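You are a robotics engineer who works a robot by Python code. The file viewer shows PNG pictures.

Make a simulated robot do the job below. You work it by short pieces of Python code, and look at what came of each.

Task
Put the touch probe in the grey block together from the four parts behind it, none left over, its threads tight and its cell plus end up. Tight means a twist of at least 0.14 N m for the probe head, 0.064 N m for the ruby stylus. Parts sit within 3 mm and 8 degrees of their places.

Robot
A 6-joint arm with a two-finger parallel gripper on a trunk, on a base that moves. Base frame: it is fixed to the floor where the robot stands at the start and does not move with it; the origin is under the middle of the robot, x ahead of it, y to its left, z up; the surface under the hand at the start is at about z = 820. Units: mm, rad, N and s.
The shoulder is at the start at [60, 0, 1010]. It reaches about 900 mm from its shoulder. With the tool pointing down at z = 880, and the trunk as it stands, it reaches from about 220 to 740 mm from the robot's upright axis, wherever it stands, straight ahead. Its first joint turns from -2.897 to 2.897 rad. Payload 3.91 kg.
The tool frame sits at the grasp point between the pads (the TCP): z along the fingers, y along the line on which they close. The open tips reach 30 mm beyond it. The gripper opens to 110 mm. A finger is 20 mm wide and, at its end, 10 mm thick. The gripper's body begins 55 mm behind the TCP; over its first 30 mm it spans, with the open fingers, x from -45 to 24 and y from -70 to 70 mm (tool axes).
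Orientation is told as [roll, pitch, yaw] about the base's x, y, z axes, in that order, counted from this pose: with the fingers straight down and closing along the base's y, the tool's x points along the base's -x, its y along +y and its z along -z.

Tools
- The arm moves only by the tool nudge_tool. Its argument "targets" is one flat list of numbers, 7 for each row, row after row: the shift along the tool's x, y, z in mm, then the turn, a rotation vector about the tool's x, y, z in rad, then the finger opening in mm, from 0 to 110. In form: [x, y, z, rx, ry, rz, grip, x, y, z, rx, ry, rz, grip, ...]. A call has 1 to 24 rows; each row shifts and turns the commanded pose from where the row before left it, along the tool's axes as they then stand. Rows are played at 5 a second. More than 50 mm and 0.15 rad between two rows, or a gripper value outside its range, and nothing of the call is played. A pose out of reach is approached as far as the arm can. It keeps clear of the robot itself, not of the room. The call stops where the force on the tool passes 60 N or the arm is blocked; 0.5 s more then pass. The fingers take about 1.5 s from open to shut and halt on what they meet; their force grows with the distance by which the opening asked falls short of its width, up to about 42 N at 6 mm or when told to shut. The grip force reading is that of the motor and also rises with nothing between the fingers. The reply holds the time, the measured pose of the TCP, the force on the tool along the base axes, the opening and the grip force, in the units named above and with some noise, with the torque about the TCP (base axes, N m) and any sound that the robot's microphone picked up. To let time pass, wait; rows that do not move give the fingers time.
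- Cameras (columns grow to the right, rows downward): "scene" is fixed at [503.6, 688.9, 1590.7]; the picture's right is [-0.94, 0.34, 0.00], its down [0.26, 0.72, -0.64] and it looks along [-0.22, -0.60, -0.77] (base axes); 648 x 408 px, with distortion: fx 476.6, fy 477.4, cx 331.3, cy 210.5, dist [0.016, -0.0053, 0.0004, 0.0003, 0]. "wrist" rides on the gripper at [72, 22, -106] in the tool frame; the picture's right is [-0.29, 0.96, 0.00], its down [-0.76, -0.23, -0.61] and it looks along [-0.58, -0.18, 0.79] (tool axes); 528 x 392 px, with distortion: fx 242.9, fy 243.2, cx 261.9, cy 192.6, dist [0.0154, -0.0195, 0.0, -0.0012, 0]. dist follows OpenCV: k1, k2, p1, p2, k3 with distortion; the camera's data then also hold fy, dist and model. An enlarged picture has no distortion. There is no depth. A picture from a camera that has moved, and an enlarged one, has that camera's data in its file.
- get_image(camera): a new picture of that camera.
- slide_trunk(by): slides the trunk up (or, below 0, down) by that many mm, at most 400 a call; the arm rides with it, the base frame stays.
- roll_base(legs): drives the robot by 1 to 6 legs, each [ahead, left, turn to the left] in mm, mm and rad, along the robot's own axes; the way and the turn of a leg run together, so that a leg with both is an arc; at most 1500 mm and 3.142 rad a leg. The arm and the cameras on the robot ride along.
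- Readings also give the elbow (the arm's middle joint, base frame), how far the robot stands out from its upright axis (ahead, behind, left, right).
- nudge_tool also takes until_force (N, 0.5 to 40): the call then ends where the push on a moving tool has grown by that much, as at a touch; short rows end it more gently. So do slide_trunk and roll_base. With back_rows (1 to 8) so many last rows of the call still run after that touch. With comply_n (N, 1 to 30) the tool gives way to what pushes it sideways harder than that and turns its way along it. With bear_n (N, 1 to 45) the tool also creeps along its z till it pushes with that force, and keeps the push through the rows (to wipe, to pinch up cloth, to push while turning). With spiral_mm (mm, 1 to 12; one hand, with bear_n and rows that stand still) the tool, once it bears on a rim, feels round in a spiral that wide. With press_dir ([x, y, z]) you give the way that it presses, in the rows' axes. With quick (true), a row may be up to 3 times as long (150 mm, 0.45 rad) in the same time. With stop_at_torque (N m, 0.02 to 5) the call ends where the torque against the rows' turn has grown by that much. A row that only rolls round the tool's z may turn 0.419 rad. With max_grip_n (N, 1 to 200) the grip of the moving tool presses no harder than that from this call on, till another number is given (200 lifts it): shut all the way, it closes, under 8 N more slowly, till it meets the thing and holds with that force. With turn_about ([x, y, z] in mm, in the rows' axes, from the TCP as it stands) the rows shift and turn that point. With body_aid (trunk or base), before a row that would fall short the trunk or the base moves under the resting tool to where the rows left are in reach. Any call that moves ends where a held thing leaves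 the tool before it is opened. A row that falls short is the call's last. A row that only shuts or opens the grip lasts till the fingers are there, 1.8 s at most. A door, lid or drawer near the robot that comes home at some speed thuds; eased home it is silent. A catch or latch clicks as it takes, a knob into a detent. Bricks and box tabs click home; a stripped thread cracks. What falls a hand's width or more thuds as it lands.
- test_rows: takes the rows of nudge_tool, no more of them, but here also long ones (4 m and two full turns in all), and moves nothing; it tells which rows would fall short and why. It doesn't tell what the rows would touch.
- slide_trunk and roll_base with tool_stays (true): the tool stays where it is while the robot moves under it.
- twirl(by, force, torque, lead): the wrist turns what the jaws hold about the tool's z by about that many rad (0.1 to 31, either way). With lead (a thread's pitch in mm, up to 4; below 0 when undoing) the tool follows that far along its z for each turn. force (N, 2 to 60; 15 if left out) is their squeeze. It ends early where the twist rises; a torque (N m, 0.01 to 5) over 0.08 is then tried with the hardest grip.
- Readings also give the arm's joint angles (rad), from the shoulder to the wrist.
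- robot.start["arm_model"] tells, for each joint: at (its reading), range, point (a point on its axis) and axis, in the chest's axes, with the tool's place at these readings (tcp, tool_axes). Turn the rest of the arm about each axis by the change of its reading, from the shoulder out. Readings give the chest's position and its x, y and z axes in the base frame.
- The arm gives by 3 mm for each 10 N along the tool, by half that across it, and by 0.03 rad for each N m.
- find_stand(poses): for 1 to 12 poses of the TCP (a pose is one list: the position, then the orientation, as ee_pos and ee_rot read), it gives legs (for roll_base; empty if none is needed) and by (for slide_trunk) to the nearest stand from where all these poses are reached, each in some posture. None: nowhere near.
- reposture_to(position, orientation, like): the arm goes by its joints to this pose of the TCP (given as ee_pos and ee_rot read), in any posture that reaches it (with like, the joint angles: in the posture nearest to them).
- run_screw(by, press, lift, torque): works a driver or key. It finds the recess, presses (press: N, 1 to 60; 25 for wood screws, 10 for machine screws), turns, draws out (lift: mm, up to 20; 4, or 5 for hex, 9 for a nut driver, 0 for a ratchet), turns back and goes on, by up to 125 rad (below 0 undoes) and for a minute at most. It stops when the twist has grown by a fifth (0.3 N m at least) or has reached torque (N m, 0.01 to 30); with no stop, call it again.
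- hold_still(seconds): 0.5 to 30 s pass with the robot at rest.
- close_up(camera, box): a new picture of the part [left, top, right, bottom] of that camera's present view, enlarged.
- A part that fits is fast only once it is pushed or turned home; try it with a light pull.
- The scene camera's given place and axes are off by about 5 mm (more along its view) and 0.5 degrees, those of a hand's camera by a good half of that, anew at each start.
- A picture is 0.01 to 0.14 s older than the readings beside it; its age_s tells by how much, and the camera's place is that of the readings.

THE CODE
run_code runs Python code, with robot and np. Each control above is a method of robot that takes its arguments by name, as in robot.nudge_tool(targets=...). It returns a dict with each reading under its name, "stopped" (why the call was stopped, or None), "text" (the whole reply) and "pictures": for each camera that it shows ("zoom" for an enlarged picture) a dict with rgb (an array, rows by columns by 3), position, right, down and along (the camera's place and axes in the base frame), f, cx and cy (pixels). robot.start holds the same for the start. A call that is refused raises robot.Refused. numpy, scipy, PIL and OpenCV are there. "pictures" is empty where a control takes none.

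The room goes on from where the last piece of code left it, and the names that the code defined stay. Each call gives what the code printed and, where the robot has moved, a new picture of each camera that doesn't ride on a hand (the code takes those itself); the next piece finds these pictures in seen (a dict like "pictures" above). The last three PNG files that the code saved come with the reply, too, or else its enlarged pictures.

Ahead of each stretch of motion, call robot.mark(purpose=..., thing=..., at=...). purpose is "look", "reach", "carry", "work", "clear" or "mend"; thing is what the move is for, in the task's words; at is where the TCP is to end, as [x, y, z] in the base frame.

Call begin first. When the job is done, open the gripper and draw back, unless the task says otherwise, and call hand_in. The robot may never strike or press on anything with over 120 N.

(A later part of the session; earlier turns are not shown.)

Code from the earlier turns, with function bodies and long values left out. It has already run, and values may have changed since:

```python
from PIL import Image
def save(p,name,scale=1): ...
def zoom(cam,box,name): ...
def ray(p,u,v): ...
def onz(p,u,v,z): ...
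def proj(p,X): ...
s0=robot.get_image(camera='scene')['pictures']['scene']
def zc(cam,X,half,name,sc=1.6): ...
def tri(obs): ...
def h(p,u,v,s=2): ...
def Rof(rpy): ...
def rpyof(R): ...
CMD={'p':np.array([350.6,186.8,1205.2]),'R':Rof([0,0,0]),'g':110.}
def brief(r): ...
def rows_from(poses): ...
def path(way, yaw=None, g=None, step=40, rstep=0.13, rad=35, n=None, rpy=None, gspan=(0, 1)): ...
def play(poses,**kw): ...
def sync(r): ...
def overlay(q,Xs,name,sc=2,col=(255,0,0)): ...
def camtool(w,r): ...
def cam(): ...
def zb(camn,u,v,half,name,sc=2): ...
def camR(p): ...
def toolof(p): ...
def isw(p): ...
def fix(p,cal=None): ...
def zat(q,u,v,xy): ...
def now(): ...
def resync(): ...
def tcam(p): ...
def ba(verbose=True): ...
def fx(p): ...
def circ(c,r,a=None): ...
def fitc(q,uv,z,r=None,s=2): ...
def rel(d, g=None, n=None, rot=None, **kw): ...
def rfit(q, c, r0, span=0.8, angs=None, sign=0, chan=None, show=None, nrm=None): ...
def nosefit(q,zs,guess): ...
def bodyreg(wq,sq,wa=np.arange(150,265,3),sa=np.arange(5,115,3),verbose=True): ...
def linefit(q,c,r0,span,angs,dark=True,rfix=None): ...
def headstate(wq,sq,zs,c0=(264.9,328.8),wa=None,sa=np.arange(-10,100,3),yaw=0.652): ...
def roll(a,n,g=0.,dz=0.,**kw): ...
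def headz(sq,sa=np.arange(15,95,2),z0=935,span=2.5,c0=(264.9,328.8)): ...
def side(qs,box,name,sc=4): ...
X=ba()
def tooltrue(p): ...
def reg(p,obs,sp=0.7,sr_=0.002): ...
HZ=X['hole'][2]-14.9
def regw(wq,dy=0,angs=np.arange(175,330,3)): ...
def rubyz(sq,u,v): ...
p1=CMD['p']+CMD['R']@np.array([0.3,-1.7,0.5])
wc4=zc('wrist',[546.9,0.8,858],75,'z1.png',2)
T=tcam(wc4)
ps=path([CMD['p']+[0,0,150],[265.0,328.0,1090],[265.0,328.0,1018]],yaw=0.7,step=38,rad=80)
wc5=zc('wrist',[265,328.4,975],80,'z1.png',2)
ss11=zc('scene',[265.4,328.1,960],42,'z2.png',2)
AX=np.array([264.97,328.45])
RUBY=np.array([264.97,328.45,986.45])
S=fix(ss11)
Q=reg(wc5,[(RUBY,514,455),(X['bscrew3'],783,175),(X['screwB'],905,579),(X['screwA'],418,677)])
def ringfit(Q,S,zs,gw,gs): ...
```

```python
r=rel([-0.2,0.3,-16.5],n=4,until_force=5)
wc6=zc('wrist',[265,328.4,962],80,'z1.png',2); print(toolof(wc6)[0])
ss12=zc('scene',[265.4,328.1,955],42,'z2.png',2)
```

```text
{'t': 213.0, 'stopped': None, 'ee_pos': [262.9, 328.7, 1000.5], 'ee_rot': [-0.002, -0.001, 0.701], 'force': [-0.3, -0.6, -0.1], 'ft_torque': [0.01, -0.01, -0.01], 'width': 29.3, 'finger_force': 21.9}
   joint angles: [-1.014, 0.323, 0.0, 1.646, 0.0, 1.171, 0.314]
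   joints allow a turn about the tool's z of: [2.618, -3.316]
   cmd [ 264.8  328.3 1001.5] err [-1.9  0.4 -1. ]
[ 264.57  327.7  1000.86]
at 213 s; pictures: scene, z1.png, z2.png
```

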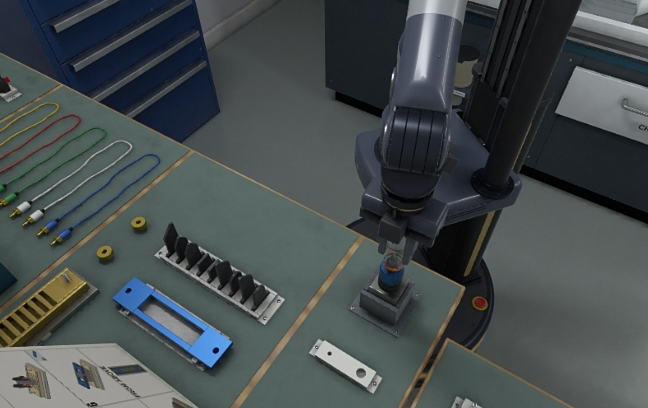

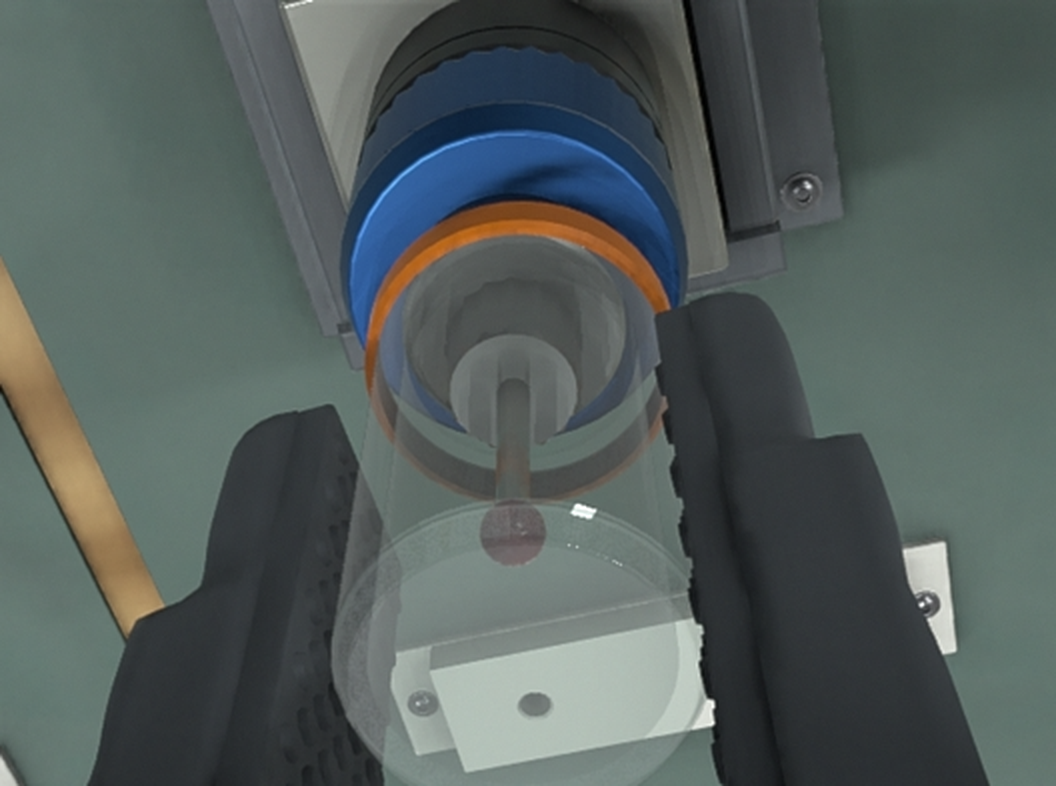

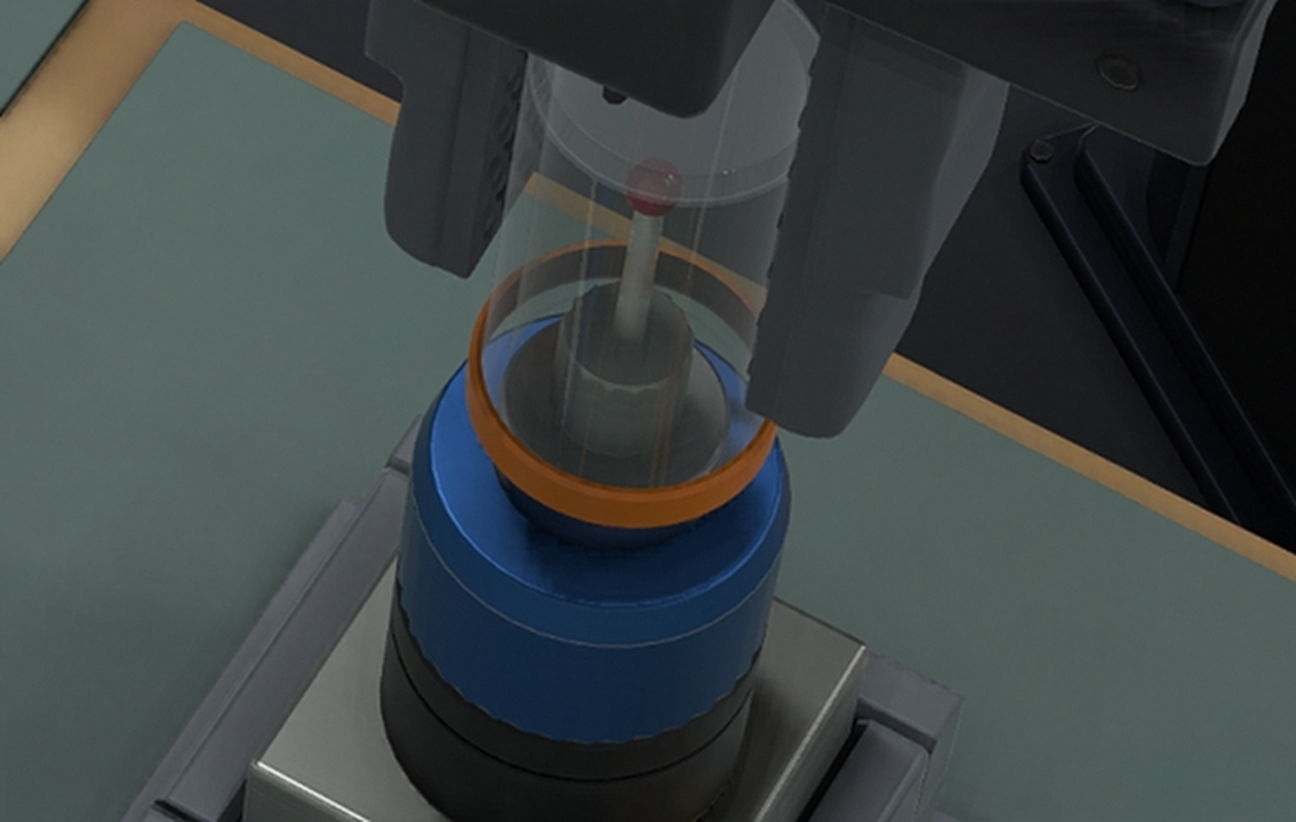

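```python
S=fix(ss12)
Q=reg(wc6,[(RUBY,513,533),(X['bscrew3'],802,191),(X['screwB'],927,605),(X['screwA'],422,703),(np.r_[AX,959.9],514,392)])
ringfit(Q,S,(954,955,956),h(wc6,523,362)[1:],h(ss12,629,367)[1:])
```

```text
reg [-0.14  1.43  0.36 -0.26 -0.78 -1.13] [ 0.43  0.82  0.74 -0.06 -1.39 -0.3  -0.18  0.59  0.22 -0.88]
954 [265.21 329.33  14.92] 0.062 [264.24 328.42  15.14] 0.026
955 [264.54 329.07  14.73] 0.054 [264.61 328.99  15.12] 0.027
956 [263.9  328.83  14.56] 0.041 [264.98 329.57  15.1 ] 0.035
at 213 s; pictures: none, as the robot has not moved
```

```python
robot.mark(purpose='work',thing='clear cap',at=[265,328.4,988])
p1=CMD['p']+[0.15,-0.3,-1.5]
r=play([(p1+[0,0,-1.6*k],CMD['R'],0.) for k in range(0,11)],until_force=8)
wc7=zc('wrist',[265,328.4,955],80,'z1.png',2); print(toolof(wc7)[0])
ss13=zc('scene',[265.4,328.1,950],42,'z2.png',2)
```

```text
{'t': 215.6, 'stopped': "stopped in row 10: the force on the tool changed by as much as was asked; the commanded pose now lies on the row's line, as far along as the tool got", 'ee_pos': [264.7, 327.6, 989.1], 'ee_rot': [0.0, 0.008, 0.7], 'force': [-1.7, -0.6, 3.4], 'ft_torque': [-0.05, 0.1, -0.02], 'width': 29.3, 'finger_force': 21.9}
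   joint angles: [-1.009, 0.346, 0.0, 1.658, 0.005, 1.145, 0.307]
   joints allow a turn about the tool's z of: [2.618, -3.316]
   heard: snap
   stopped in row 10: the force on the tool changed by as much as was asked; the commanded pose now lies on the row's line, as far along as the tool got
   cmd [264.95 328.   984.  ] err [-0.25 -0.4   5.1 ]
[265.79 328.1  987.44]
at 216 s; pictures: scene, z1.png, z2.png
```

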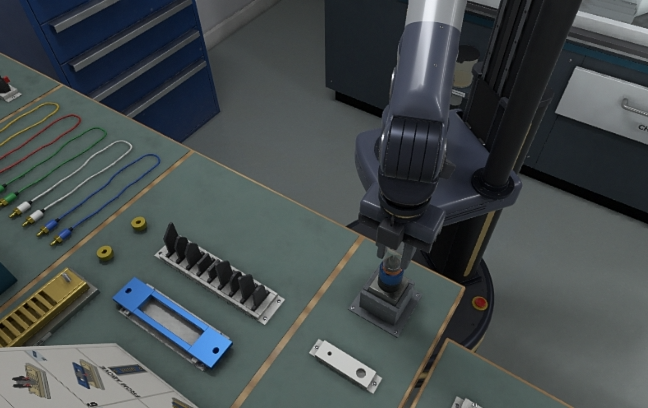

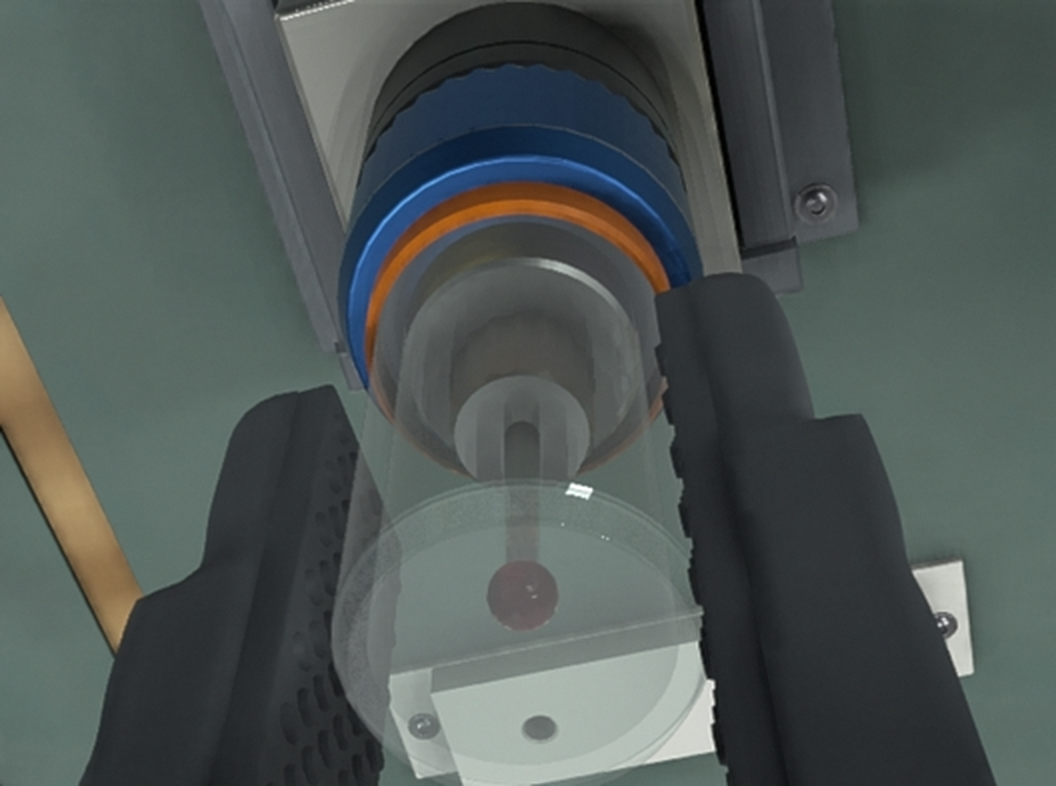

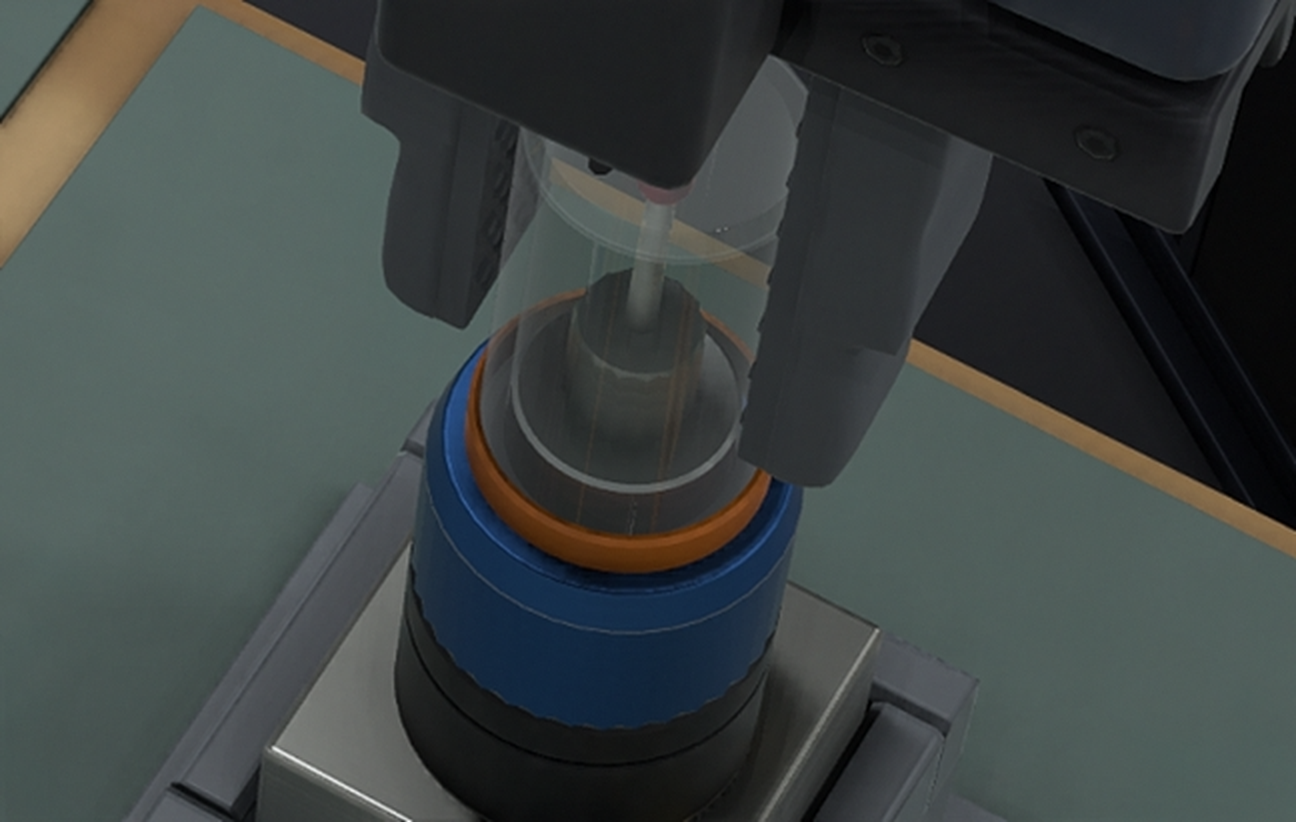

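```python
S=fix(ss13); c=list(AX)
for sp in(1.5,.6): c=linefit(S,[*c[:2],HZ],19.85,sp,np.arange(10,110,3),False,rfix=19.85)[0]
print('head axis',c[:2])
Q=reg(wc7,[(X['bscrew3'],817,203),(X['screwB'],944,625),(X['screwA'],424,726)])
ringfit(Q,S,(941,942,943),h(wc7,523,341)[1:],h(ss13,625,413)[1:])
print(r['text'])
```

```text
head axis [265.41 328.69]
reg [-0.02  0.22  0.73  0.88 -1.24 -1.76] [ 1.41 -0.55 -0.92  0.3  -0.68  0.68]
941 [265.92 328.43  14.79] 0.056 [264.73 327.54  15.1 ] 0.033
942 [265.19 328.17  14.52] 0.038 [265.09 328.1   15.07] 0.034
943 [264.61 327.95  14.4 ] 0.027 [265.46 328.67  15.04] 0.029
t: 215.6
ee_pos: [264.7, 327.6, 989.1]
ee_rot: [0.0, 0.008, 0.7]
force: [-1.7, -0.6, 3.4]
ft_torque: [-0.05, 0.1, -0.02]
width: 29.3
finger_force: 21.9
joint angles: [-1.009, 0.346, 0.0, 1.658, 0.005, 1.145, 0.307]
elbow: [112.3, 81.4, 1362.1]
joints allow a turn about the tool's z of: [2.618, -3.316]
trunk travel left (down, up): [-450.0, 140.0]
robot x, y, heading: [1.0, -2.9, 0.001]
stands out: [320.0, 296.0, 387.0, 296.0]
chest position: [0.2, 1.3, 1010.3]
chest axes: [[1.0, 0.0, 0.0001], [0.0, 1.0, -0.0009], [-0.0001, 0.0009, 1.0]]
heard: snap
stopped in row 10: the force on the tool changed by as much as was asked; the commanded pose now lies on the row's line, as far along as the tool got
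at 216 s; pictures: none, as the robot has not moved
```

```python
CMD['p']=np.array([265.1,327.9,988.3])
robot.mark(purpose='clear',thing='touch probe',at=[265.1,327.9,1110])
ps=[(CMD['p'].copy(),CMD['R'],46.)]
CMD['g']=46.
ps+=path([CMD['p']+[0,0,122]],g=70,step=26)
r=play(ps)
w7=cam(); save(w7,'w.png',2)
wc8=zc('wrist',[265,328.4,950],50,'z1.png',2)
ss14=zc('scene',[265.4,328.1,935],66,'z2.png',2)
```

```text
{'t': 217.8, 'stopped': None, 'ee_pos': [263.7, 327.1, 1109.9], 'ee_rot': [-0.004, -0.004, 0.701], 'force': [0.4, -0.2, -0.2], 'ft_torque': [-0.01, 0.01, -0.01], 'width': 70.2, 'finger_force': 0.0}
   joint angles: [-1.014, 0.225, 0.0, 1.422, -0.003, 1.491, 0.314]
   joints allow a turn about the tool's z of: [2.618, -3.316]
   cmd [ 265.1  327.9 1110.3] err [-1.4 -0.8 -0.4]
at 218 s; pictures: scene, w.png, z1.png, z2.png
```

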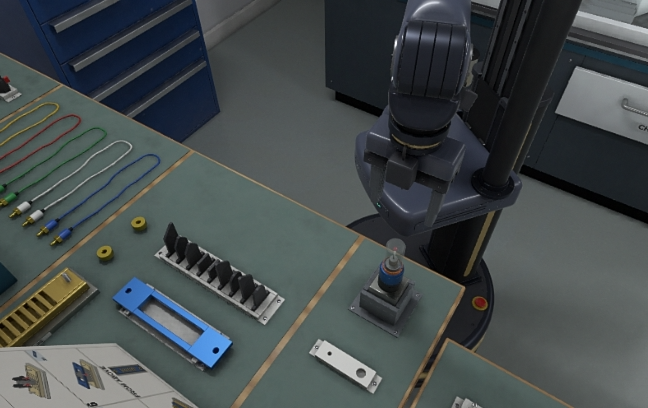

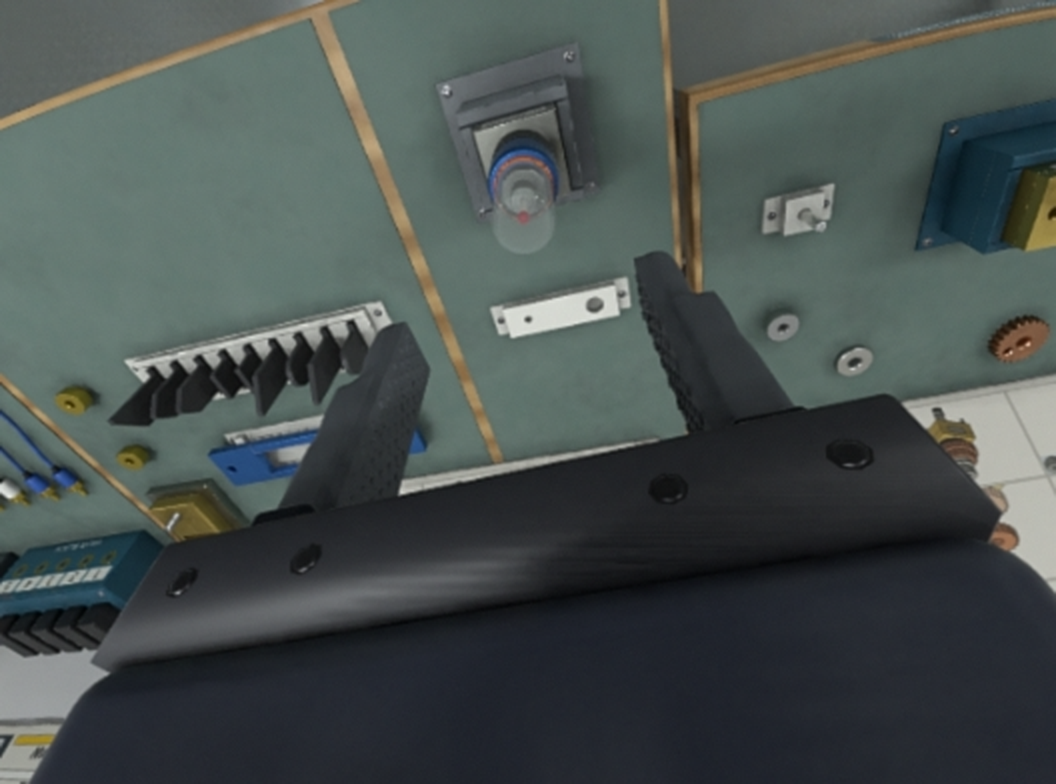

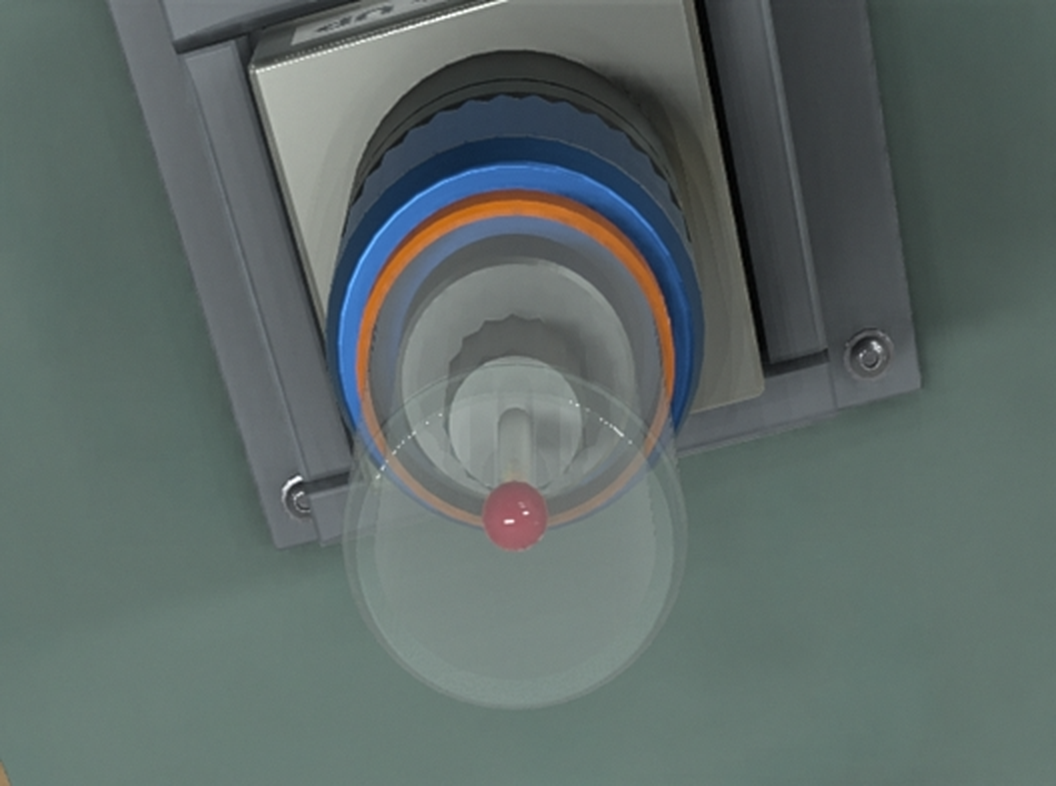

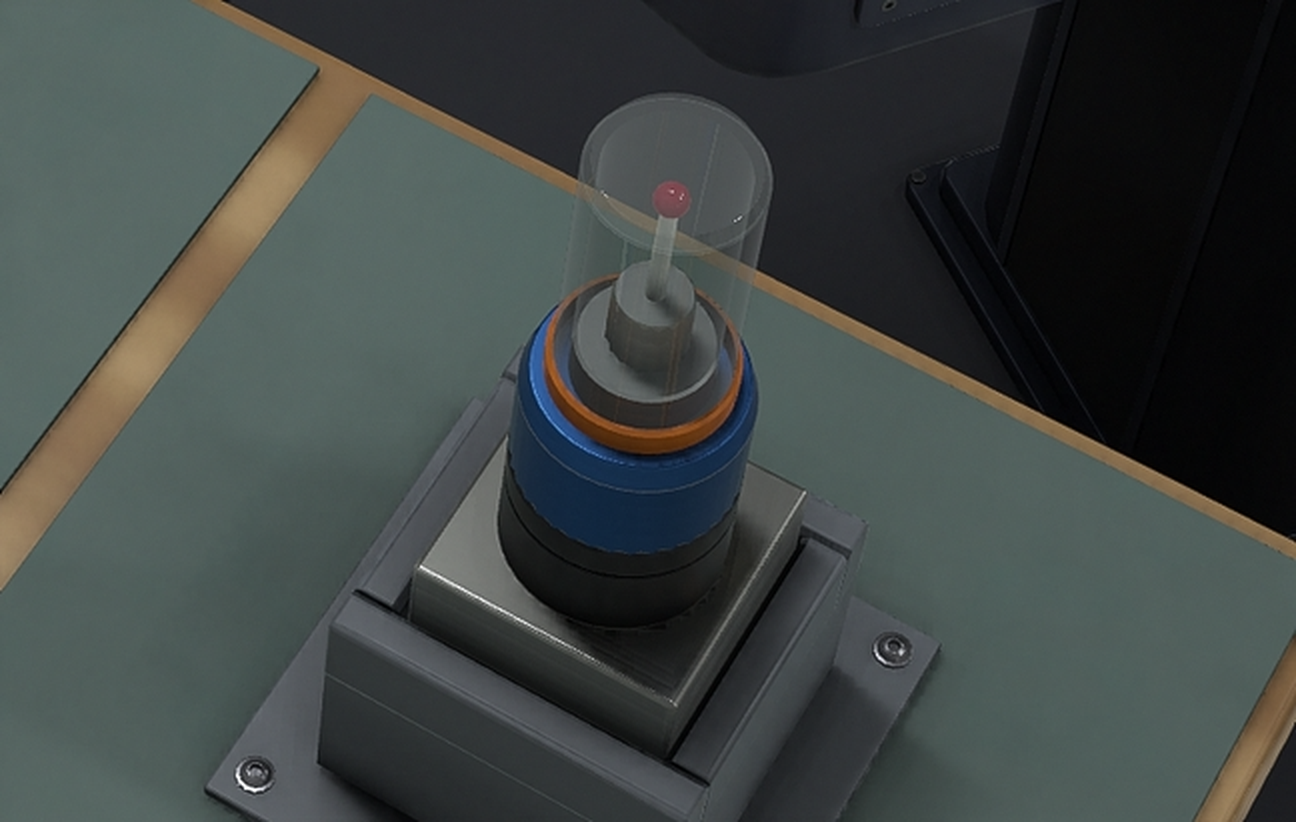

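```python
ss15=zc('scene',[265.4,328.1,955],44,'z1.png',2)
S=fix(ss15); c=list(AX)
for sp in(1.5,.6): c=linefit(S,[*c[:2],HZ],19.85,sp,np.arange(10,110,3),False,rfix=19.85)[0]
print('head axis',c[:2])
print('ruby',zat(fix(ss14),*h(ss14,671,199)[1:],c[:2]),'cap top',zat(fix(ss14),*h(ss14,677,166)[1:],c[:2]))
for z in(941,942,943): print(z,rfit(S,[*c[:2],z],15,.9,angs=np.arange(-20,125,3),sign=1,chan=[1,0,-1]))
a=s0['rgb'].astype(float); b=robot.get_image(camera='scene')['pictures']['scene']['rgb'].astype(float)
Image.fromarray(np.clip(abs(a-b)*4,0,255).astype('uint8')).resize((1296,816)).save('z2.png')
```

```text
head axis [265.13 328.56]
ruby [265.14 328.55 986.45] cap top [265.11 328.57 995.36]
941 (array([264.88, 328.12,  14.56]), 0.04390907870301497)
942 (array([264.75, 327.94,  15.05]), 0.022255106298038285)
943 (array([265.14, 328.55,  14.98]), 0.022313629941859148)
at 218 s; pictures: z1.png, z2.png
```

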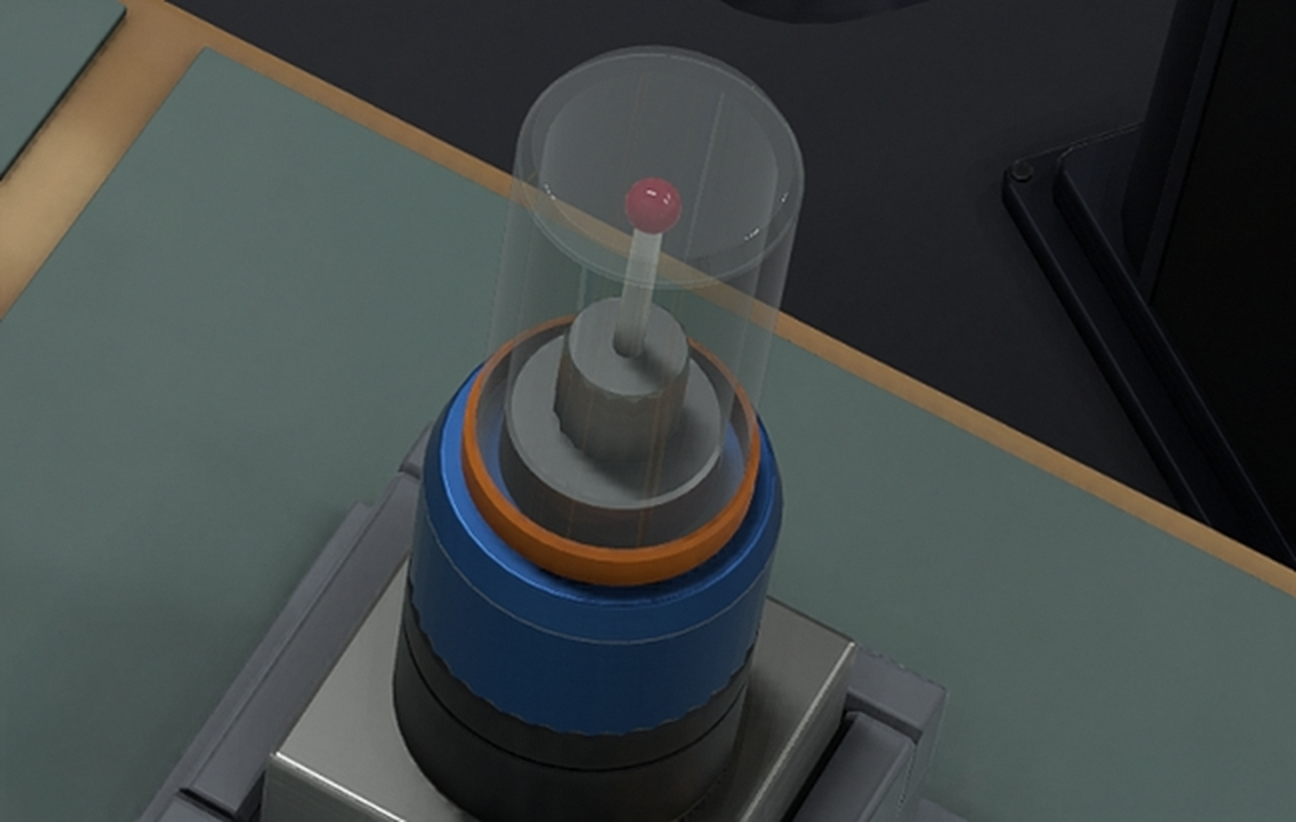

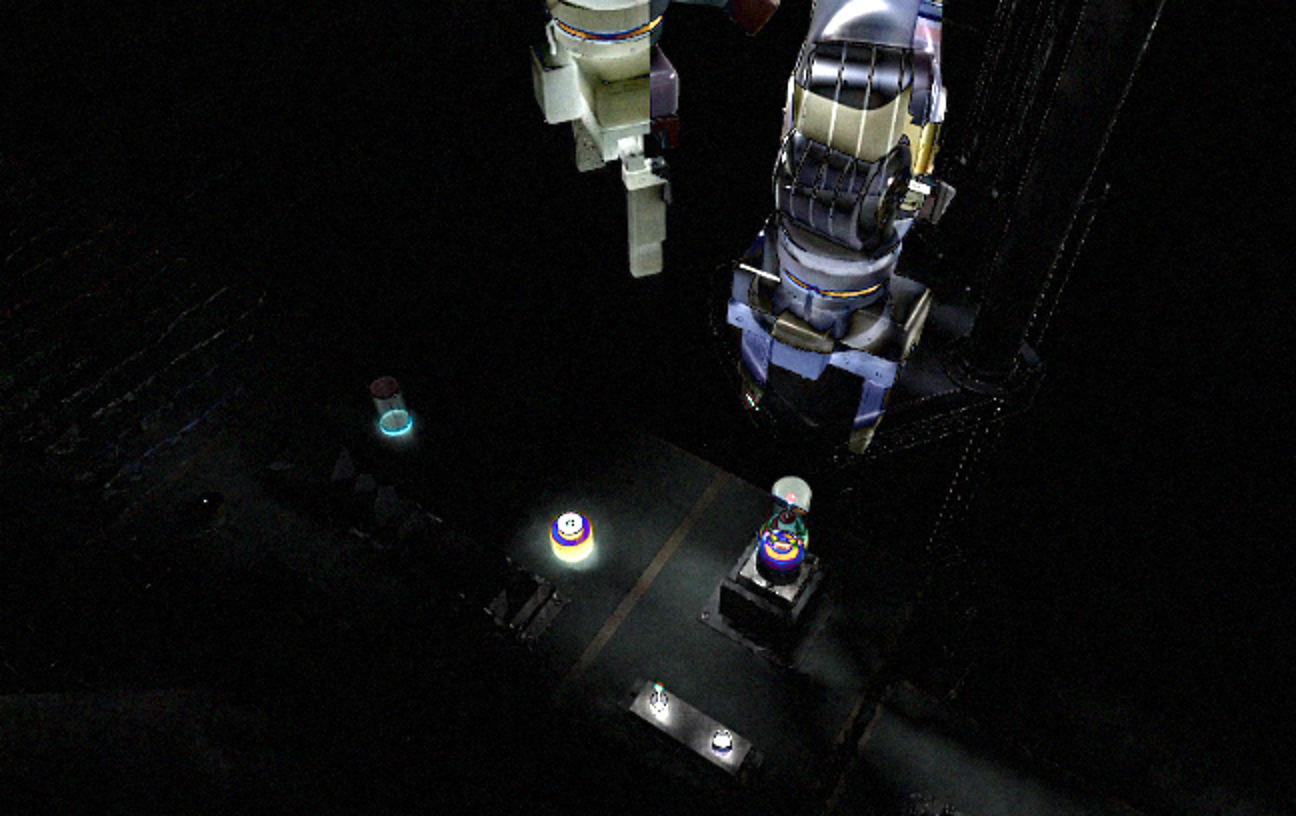

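Request:
hand_in()

```text
Handed in.
```

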